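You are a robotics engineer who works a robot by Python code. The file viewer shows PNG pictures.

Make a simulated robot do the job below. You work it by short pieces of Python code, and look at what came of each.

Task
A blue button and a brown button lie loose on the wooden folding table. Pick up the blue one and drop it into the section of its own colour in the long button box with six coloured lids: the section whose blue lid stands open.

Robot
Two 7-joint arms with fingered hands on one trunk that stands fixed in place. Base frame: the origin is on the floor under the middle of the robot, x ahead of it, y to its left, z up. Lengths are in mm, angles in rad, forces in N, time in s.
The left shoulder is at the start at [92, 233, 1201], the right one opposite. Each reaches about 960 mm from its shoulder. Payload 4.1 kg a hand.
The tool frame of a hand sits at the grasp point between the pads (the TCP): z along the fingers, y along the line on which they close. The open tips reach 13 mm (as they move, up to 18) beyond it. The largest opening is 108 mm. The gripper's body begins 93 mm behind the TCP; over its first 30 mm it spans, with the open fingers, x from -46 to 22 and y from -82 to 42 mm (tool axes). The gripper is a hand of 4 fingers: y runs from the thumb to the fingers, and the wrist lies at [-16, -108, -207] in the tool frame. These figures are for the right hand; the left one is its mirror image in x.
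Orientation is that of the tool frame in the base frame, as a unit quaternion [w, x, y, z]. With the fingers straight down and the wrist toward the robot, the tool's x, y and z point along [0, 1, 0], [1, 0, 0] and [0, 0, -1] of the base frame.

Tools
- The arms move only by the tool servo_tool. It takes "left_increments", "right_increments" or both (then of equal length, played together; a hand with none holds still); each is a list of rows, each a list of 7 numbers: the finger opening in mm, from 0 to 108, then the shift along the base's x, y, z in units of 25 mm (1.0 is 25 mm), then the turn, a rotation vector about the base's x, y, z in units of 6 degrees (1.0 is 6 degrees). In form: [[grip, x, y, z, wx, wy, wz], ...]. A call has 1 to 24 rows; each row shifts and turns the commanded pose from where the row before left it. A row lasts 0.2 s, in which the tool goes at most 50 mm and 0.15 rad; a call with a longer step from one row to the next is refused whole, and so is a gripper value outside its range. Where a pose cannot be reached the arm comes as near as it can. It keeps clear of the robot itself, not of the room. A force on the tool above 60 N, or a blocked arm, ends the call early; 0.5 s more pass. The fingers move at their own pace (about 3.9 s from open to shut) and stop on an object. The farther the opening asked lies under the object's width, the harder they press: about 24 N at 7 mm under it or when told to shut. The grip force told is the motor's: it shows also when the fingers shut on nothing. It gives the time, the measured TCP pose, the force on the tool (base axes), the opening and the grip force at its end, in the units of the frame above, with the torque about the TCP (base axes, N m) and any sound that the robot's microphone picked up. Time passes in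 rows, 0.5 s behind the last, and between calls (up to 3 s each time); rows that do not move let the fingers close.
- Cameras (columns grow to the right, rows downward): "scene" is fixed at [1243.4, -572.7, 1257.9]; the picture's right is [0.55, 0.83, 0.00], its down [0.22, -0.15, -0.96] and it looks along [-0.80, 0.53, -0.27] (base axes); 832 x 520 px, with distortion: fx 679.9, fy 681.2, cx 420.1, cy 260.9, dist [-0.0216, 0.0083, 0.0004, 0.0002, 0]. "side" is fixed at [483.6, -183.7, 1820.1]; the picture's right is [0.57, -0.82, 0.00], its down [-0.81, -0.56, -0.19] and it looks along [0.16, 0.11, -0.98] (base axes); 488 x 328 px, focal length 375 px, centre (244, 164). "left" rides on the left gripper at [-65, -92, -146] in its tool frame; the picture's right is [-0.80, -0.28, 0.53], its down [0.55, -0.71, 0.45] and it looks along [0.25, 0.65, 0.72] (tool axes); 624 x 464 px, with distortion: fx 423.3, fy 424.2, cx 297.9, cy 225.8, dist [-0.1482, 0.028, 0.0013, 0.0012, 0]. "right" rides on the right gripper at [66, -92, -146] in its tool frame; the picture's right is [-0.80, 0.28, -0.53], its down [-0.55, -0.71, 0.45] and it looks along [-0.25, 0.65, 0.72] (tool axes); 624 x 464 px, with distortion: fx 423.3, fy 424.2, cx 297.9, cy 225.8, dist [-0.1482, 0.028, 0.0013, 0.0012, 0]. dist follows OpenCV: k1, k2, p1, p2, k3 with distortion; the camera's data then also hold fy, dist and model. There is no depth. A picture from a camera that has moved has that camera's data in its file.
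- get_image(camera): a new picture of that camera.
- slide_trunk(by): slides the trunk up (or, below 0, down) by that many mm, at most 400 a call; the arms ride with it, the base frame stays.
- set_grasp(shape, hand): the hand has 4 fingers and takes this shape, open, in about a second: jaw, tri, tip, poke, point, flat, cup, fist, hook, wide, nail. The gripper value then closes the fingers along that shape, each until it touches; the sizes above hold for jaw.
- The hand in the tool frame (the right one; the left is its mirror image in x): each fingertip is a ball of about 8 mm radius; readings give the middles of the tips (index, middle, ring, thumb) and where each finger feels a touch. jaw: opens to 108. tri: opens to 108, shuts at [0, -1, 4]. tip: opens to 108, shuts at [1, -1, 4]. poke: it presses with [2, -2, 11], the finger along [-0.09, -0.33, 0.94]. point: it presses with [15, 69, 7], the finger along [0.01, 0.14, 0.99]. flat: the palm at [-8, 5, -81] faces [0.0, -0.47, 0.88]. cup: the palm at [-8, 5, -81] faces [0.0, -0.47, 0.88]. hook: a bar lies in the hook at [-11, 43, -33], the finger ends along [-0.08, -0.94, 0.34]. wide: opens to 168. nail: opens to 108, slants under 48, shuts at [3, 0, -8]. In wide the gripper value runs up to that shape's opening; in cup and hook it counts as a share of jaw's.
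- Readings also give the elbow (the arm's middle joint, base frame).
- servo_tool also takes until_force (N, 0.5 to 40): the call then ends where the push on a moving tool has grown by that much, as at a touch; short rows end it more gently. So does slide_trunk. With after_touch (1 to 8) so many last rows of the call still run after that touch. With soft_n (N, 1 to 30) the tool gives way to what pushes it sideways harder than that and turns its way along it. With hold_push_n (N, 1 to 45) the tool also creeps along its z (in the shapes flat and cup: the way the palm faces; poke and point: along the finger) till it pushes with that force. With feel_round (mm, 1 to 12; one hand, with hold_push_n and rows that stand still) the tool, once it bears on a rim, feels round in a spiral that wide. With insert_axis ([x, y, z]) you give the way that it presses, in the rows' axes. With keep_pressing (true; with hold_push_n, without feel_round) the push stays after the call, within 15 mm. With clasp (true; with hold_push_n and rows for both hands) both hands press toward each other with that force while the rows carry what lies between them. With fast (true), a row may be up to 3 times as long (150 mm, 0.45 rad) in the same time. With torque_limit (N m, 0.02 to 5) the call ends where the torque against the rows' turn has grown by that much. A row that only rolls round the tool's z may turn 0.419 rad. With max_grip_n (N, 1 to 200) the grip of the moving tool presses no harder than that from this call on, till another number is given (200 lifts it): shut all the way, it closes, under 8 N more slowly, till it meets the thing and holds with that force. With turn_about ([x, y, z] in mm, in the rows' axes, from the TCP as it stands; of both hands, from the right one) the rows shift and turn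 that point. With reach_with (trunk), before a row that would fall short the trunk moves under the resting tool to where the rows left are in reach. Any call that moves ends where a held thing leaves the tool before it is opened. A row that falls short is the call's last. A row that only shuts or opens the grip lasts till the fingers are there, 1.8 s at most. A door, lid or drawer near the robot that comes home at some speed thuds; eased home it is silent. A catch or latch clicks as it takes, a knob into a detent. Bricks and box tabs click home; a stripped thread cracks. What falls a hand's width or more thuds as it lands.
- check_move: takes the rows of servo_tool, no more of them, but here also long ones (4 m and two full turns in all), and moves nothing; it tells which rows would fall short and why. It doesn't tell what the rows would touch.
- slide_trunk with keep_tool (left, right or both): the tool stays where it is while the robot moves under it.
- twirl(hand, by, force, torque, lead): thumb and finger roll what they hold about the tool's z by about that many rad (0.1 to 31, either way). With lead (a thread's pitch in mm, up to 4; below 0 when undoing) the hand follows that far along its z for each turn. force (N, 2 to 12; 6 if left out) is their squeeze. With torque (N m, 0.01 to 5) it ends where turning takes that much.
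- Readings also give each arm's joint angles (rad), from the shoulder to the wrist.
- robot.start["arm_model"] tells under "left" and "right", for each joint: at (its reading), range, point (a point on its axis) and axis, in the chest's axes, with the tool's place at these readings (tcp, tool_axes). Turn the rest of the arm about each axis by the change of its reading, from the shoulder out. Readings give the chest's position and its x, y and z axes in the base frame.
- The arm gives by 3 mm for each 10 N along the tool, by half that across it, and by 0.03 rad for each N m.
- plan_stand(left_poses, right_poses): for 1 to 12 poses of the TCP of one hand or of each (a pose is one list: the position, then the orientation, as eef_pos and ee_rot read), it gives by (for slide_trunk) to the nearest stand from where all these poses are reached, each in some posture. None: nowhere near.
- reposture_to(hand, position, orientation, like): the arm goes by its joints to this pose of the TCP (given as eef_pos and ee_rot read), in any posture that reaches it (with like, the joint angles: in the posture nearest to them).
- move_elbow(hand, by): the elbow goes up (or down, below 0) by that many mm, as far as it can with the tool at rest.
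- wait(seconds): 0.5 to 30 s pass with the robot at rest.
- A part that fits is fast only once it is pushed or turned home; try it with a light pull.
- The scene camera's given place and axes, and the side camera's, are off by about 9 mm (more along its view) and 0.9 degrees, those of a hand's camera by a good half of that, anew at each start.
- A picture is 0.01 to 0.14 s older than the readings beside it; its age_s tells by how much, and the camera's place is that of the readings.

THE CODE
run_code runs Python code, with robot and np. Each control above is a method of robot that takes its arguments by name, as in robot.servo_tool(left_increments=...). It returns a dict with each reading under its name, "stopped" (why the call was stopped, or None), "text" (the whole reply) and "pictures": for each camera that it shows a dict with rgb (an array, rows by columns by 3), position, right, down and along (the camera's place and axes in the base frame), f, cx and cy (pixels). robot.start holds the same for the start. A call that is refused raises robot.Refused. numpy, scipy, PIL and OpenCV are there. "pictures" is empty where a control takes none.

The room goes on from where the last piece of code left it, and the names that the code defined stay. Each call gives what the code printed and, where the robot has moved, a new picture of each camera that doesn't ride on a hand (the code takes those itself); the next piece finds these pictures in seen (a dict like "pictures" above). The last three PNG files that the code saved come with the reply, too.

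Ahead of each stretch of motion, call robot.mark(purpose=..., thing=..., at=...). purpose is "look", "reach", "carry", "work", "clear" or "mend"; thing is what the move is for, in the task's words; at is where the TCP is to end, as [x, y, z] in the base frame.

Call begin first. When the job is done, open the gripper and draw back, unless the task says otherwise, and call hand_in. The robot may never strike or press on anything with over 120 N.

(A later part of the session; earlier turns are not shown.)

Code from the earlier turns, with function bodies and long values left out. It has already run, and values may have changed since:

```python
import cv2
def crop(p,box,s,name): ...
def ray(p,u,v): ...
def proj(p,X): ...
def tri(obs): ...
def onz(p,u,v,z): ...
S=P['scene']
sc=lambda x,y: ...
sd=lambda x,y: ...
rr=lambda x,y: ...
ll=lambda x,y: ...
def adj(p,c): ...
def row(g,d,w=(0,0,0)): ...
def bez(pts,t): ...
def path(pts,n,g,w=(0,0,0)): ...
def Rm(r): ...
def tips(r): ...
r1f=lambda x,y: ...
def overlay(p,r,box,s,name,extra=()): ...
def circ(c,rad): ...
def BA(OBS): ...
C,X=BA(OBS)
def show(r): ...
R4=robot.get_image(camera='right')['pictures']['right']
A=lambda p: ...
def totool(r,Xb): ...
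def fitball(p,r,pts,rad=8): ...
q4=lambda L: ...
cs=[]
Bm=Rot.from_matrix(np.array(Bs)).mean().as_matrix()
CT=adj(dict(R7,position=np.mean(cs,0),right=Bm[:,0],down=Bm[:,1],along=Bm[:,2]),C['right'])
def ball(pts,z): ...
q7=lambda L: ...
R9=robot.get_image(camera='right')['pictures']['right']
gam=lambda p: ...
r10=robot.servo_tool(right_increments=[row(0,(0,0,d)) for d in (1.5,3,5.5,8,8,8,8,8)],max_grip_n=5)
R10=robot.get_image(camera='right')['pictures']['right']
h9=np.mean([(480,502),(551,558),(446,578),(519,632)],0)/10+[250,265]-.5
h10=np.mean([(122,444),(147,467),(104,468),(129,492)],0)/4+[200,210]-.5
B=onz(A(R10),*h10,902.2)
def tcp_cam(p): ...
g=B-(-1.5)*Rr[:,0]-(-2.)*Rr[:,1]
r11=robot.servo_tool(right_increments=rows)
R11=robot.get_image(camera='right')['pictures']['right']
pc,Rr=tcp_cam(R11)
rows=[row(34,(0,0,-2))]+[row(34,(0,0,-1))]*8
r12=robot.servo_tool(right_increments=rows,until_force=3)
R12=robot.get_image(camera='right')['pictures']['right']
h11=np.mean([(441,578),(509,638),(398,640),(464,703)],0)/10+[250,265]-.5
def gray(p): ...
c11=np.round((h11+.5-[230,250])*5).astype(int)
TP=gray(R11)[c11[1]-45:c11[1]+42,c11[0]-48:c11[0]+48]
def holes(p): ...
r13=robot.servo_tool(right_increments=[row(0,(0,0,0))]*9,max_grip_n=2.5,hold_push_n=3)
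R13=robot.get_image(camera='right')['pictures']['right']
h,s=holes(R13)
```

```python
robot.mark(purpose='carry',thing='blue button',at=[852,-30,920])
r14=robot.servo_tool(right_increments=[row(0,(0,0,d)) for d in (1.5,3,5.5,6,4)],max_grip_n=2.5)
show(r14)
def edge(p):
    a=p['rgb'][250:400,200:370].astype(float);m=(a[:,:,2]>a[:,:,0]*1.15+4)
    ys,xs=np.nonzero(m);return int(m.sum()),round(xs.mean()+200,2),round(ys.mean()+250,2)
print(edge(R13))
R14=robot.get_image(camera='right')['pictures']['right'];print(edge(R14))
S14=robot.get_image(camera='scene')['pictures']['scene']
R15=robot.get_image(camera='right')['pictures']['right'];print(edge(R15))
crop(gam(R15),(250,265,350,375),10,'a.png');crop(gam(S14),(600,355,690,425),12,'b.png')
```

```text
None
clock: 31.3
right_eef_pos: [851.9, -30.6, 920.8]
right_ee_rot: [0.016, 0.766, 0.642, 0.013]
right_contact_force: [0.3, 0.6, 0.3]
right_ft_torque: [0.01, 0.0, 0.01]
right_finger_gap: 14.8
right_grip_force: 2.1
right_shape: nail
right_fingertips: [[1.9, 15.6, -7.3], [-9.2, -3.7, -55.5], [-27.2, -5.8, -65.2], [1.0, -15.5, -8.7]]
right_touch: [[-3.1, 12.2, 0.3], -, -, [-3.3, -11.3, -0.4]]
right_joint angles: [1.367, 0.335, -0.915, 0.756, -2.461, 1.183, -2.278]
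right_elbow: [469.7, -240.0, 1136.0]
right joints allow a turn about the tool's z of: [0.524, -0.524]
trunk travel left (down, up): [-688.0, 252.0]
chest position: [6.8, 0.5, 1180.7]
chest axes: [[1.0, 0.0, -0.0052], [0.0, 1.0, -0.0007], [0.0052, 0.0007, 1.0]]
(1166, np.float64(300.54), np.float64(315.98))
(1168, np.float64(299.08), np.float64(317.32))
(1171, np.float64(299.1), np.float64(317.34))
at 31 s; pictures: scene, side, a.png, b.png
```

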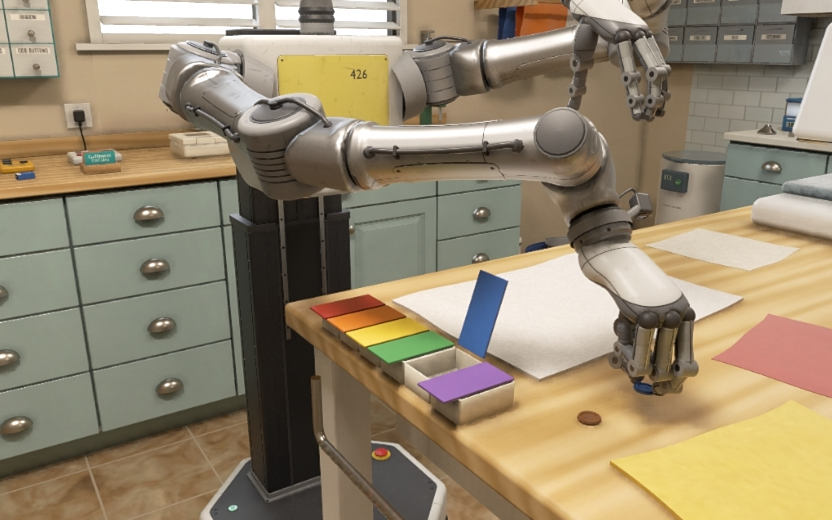

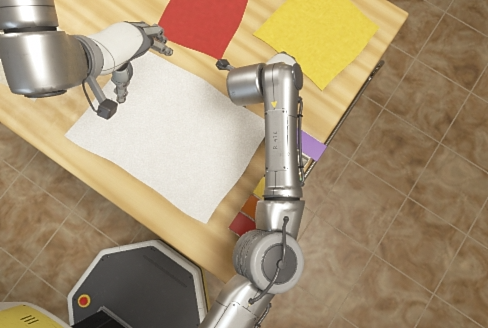

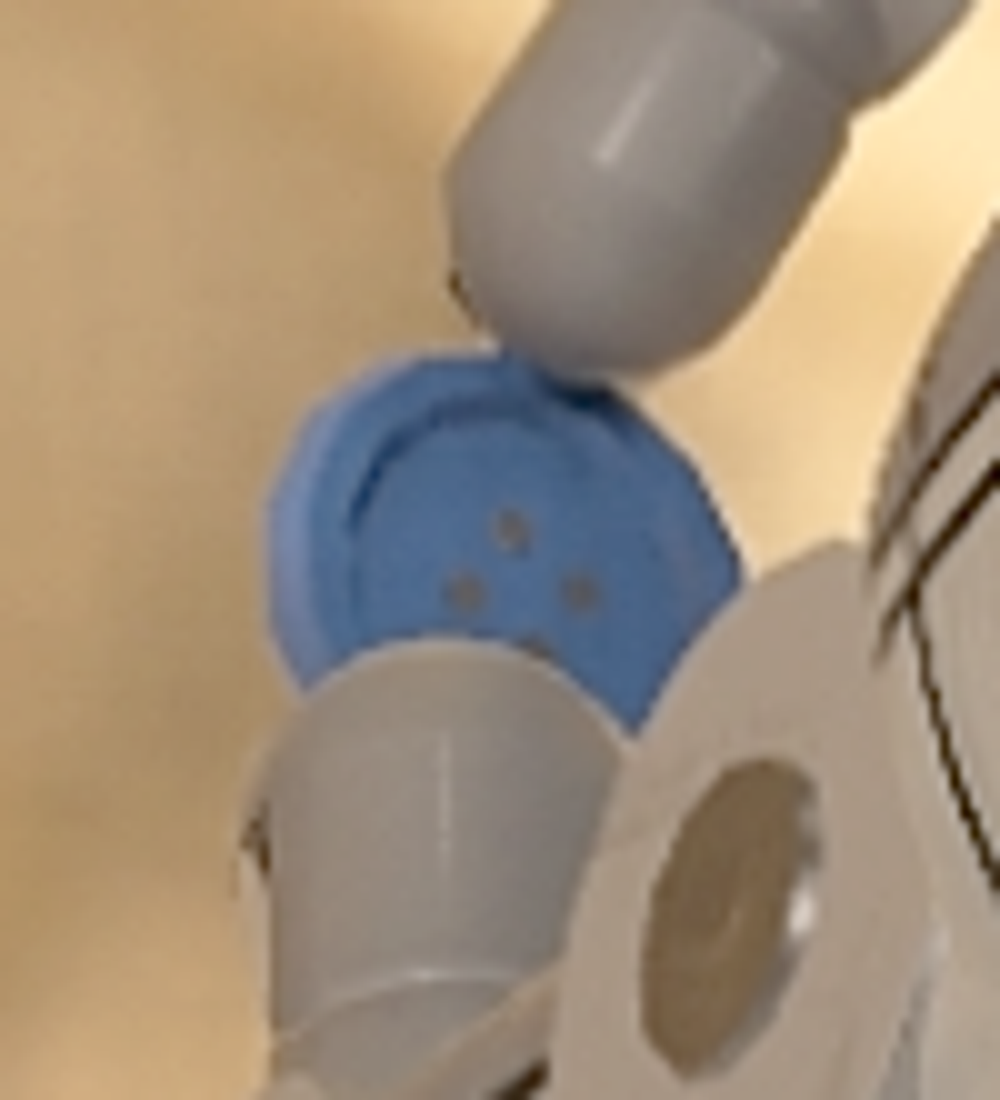

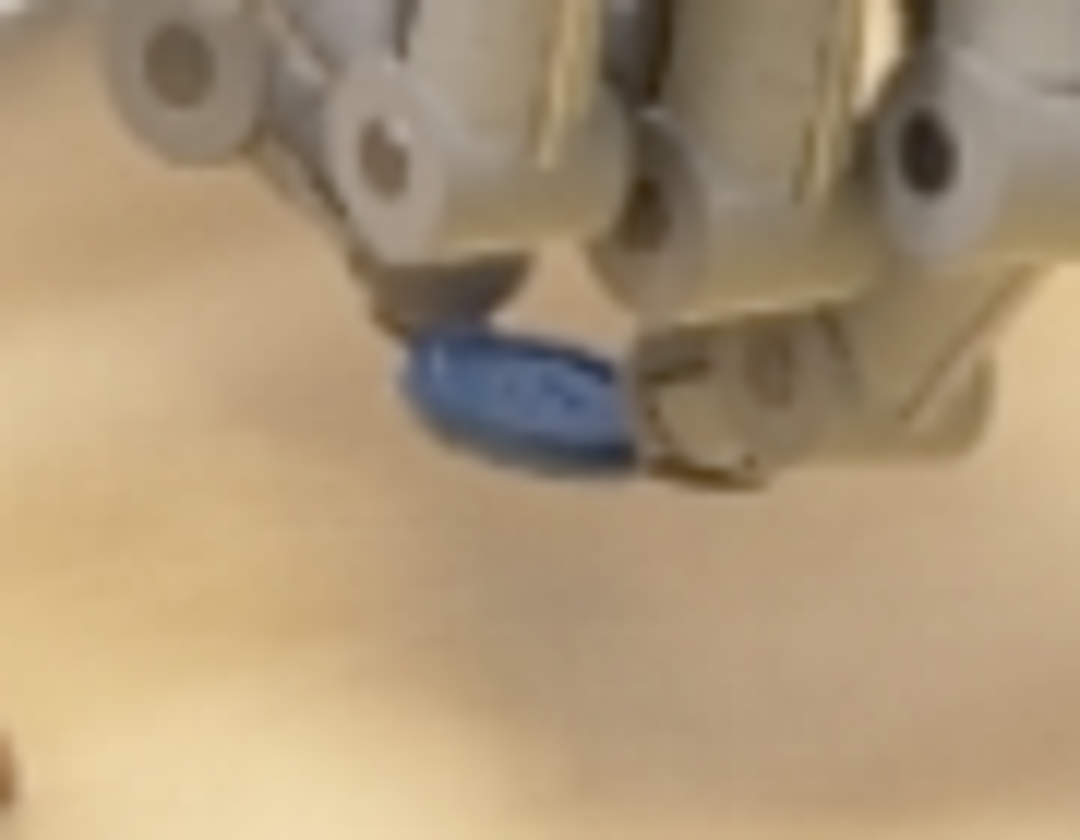

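```python
p=np.array(r14['right_eef_pos'])
rows,W=path([p,[850,-120,965],[855,-215,965],[725,-181,965],[705,-179,941]],20,0)
print(W.round(0))
assert all(w[1]<-163 for w in W if w[0]<800) and all(w[2]>940 for w in W if w[0]<835)
robot.mark(purpose='carry',thing='blue button to the blue section of the button box',at=[705,-179,941])
r16=robot.servo_tool(right_increments=rows,max_grip_n=2.5)
show(r16)
R16=robot.get_image(camera='right')['pictures']['right'];R16['n']='right';print(edge(R16))
S16=robot.get_image(camera='scene')['pictures']['scene']
rim=np.array([X[k] for k in('rimA','rimB','rimD','rimC')])
overlay(gam(R16),r16,(100,140,500,464),3,'a.png',[rim]);crop(gam(S16),(380,270,540,430),6,'b.png')
```

```text
[[ 852.  -31.  921.]
 [ 852.  -32.  922.]
 [ 852.  -37.  924.]
 [ 852.  -44.  927.]
 [ 851.  -54.  931.]
 [ 851.  -67.  936.]
 [ 850.  -82.  942.]
 [ 848.  -99.  947.]
 [ 845. -118.  952.]
 [ 838. -137.  956.]
 [ 827. -155.  959.]
 [ 812. -169.  961.]
 [ 794. -178.  961.]
 [ 775. -183.  960.]
 [ 757. -184.  958.]
 [ 741. -184.  955.]
 [ 728. -182.  952.]
 [ 717. -181.  949.]
 [ 710. -180.  945.]
 [ 706. -179.  942.]
 [ 705. -179.  941.]]
None
clock: 36.5
right_eef_pos: [705.4, -178.2, 938.8]
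right_ee_rot: [0.016, 0.766, 0.642, 0.014]
right_contact_force: [-0.5, 0.1, -0.1]
right_ft_torque: [0.0, 0.0, 0.03]
right_finger_gap: 14.8
right_grip_force: 2.2
right_shape: nail
right_fingertips: [[1.9, 15.6, -7.3], [-9.2, -3.7, -55.5], [-27.2, -5.8, -65.2], [1.0, -15.5, -8.7]]
right_touch: [[-2.5, 12.3, 0.0], -, -, [-3.6, -11.5, -0.9]]
right_joint angles: [1.115, 0.873, -0.887, 1.653, -2.367, 1.431, -2.058]
right_elbow: [403.7, -453.3, 1125.1]
right joints allow a turn about the tool's z of: [5.585, -0.698]
trunk travel left (down, up): [-688.0, 252.0]
chest position: [4.9, -0.8, 1181.4]
chest axes: [[1.0, 0.0, -0.0048], [0.0, 1.0, 0.0], [0.0048, 0.0, 1.0]]
(1947, np.float64(261.59), np.float64(300.23))
at 37 s; pictures: scene, side, a.png, b.png
```

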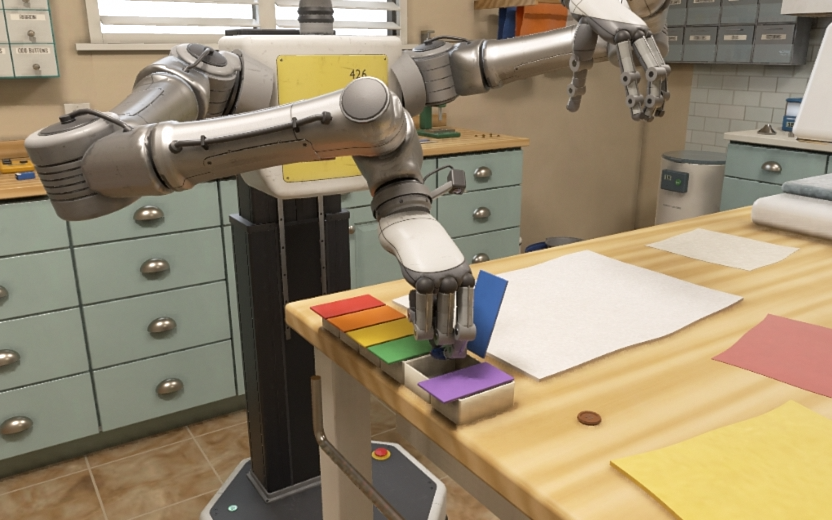

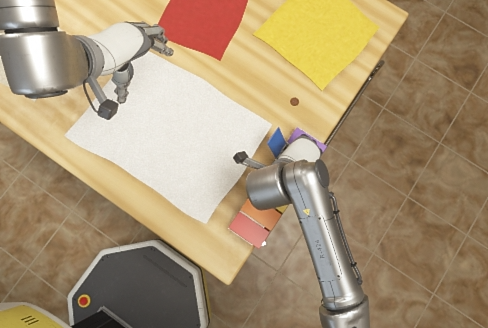

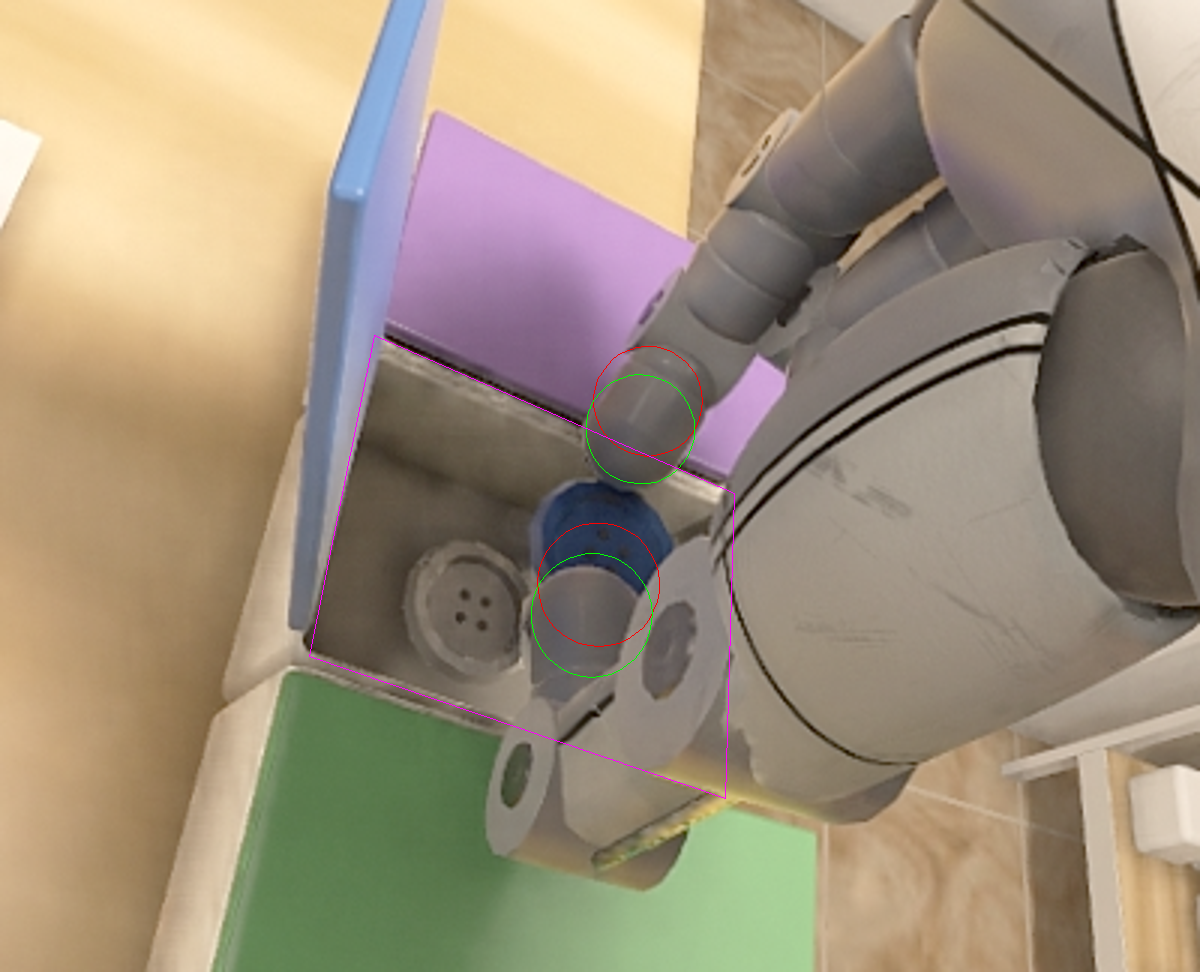

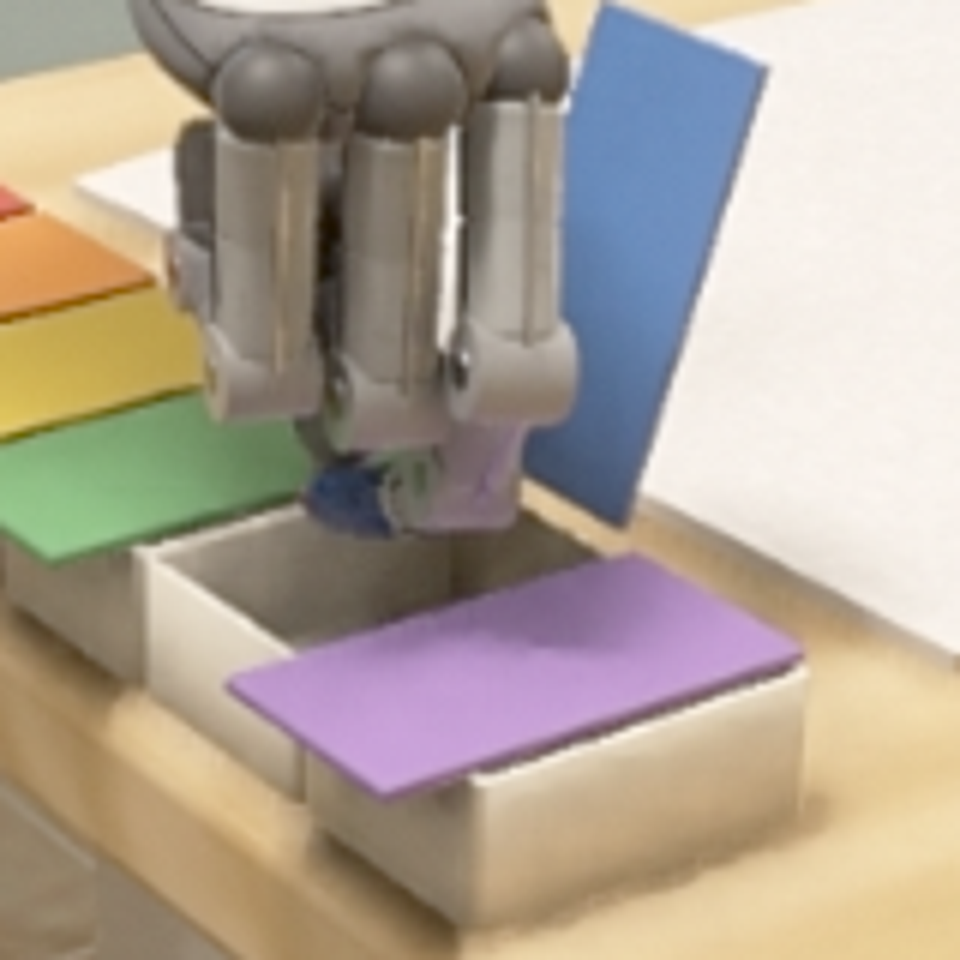

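```python
p=np.array(r16['right_eef_pos']);e=[620,-300,1110]
robot.mark(purpose='clear',thing='blue button in the blue section',at=e)
r17=robot.servo_tool(right_increments=[row(30,(0,0,0))]*2)
show(r17)
R17=robot.get_image(camera='right')['pictures']['right']
crop(gam(R17),(150,200,450,464),3,'a.png')
if r17['right_finger_gap']>24 and 'right_touch' not in r17['text']:
    rows,W=path([p,p+[0,-10,90],e],16,108)
    for i in range(5):rows[i][0]=30
    r18=robot.servo_tool(right_increments=rows);show(r18)
    R18=robot.get_image(camera='right')['pictures']['right']
    crop(R18,(0,150,312,464),3,'b.png')
    crop(robot.get_image(camera='side')['pictures']['side'],(220,70,350,260),6,'c.png')
```

```text
None
clock: 37.9
right_eef_pos: [705.4, -178.4, 938.9]
right_ee_rot: [0.016, 0.766, 0.642, 0.014]
right_contact_force: [0.0, -0.6, 0.1]
right_mean force: [0.26, 0.07, -0.2]
right_ft_torque: [0.01, 0.02, 0.02]
right_finger_gap: 28.6
right_grip_force: 0.1
right_shape: nail
right_fingertips: [[0.6, 23.7, -6.5], [-9.4, -5.1, -51.6], [-26.6, -7.5, -59.9], [0.6, -23.9, -7.6]]
right_joint angles: [1.115, 0.874, -0.887, 1.655, -2.367, 1.431, -2.056]
right_elbow: [399.7, -451.6, 1126.7]
right joints allow a turn about the tool's z of: [5.585, -0.698]
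trunk travel left (down, up): [-688.0, 252.0]
chest position: [4.8, -0.8, 1181.4]
chest axes: [[1.0, 0.0, -0.0047], [0.0, 1.0, 0.0001], [0.0047, -0.0001, 1.0]]
None
clock: 41.5
right_eef_pos: [619.3, -300.3, 1110.7]
right_ee_rot: [0.016, 0.766, 0.643, 0.014]
right_contact_force: [0.3, 0.1, -0.2]
right_ft_torque: [-0.02, 0.03, 0.0]
right_finger_gap: 104.9
right_grip_force: 0.1
right_shape: nail
right_fingertips: [[0.9, 61.0, 3.0], [-9.8, -5.0, -52.4], [-26.6, -7.5, -59.9], [-7.2, -60.7, 2.4]]
right_joint angles: [1.171, 1.299, -0.672, 1.866, -1.981, 1.545, -2.211]
right_elbow: [306.2, -551.3, 1224.8]
right joints allow a turn about the tool's z of: [5.585, -0.524]
trunk travel left (down, up): [-688.0, 252.0]
chest position: [4.8, -0.5, 1180.8]
chest axes: [[1.0, 0.0, -0.0043], [0.0, 1.0, 0.0007], [0.0043, -0.0007, 1.0]]
at 42 s; pictures: scene, side, a.png, b.png, c.png
```

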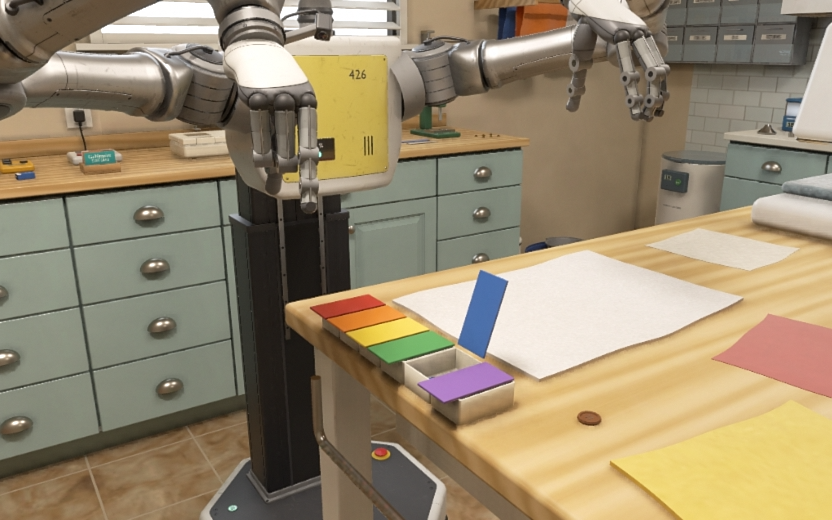

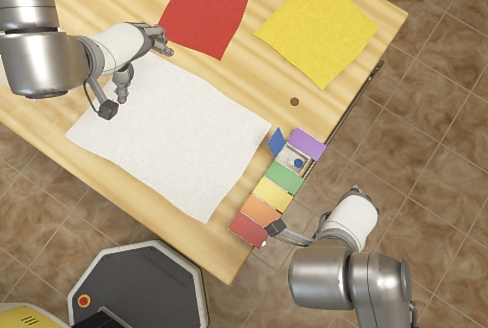

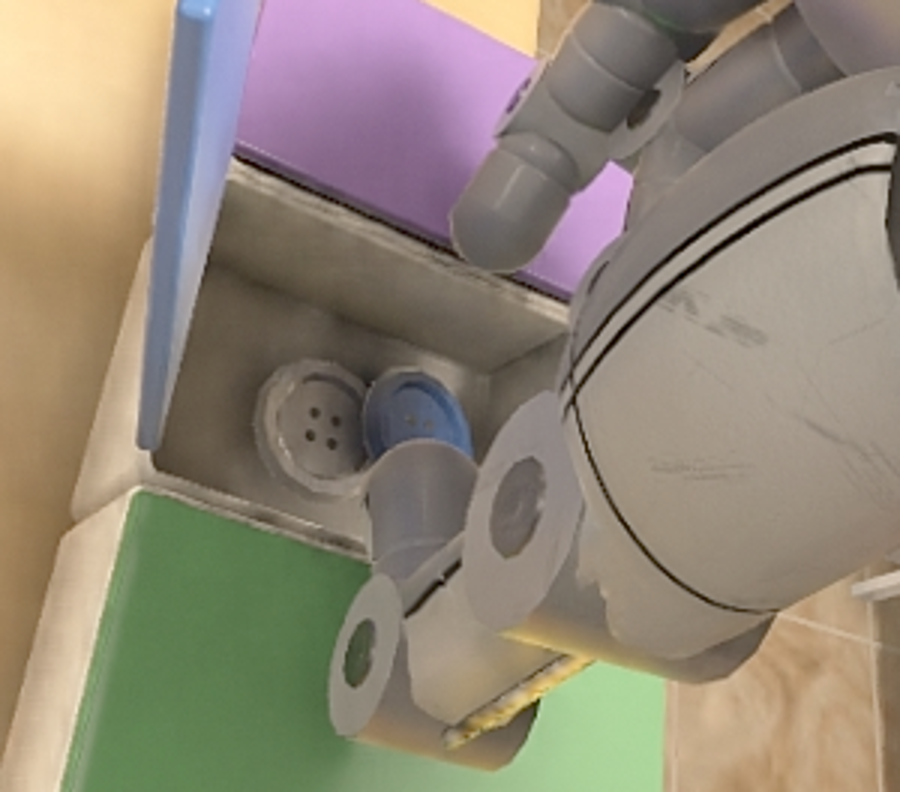

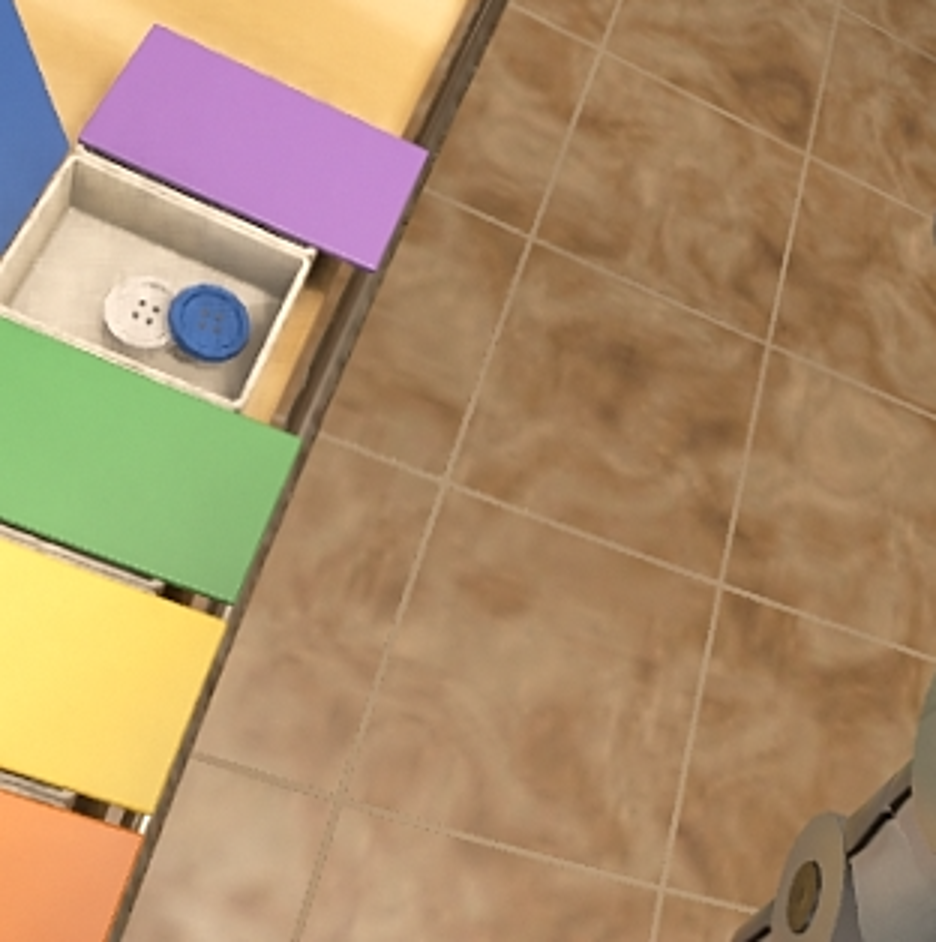

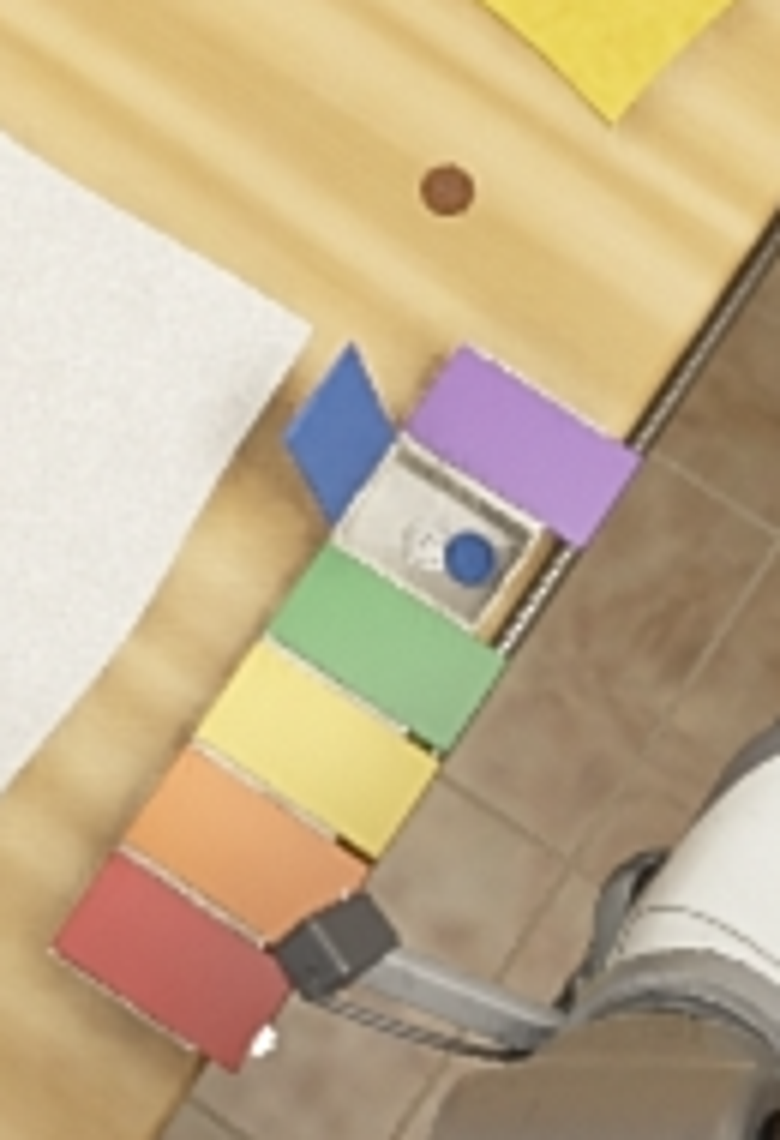

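Request:
hand_in()

```text
Handed in.
```

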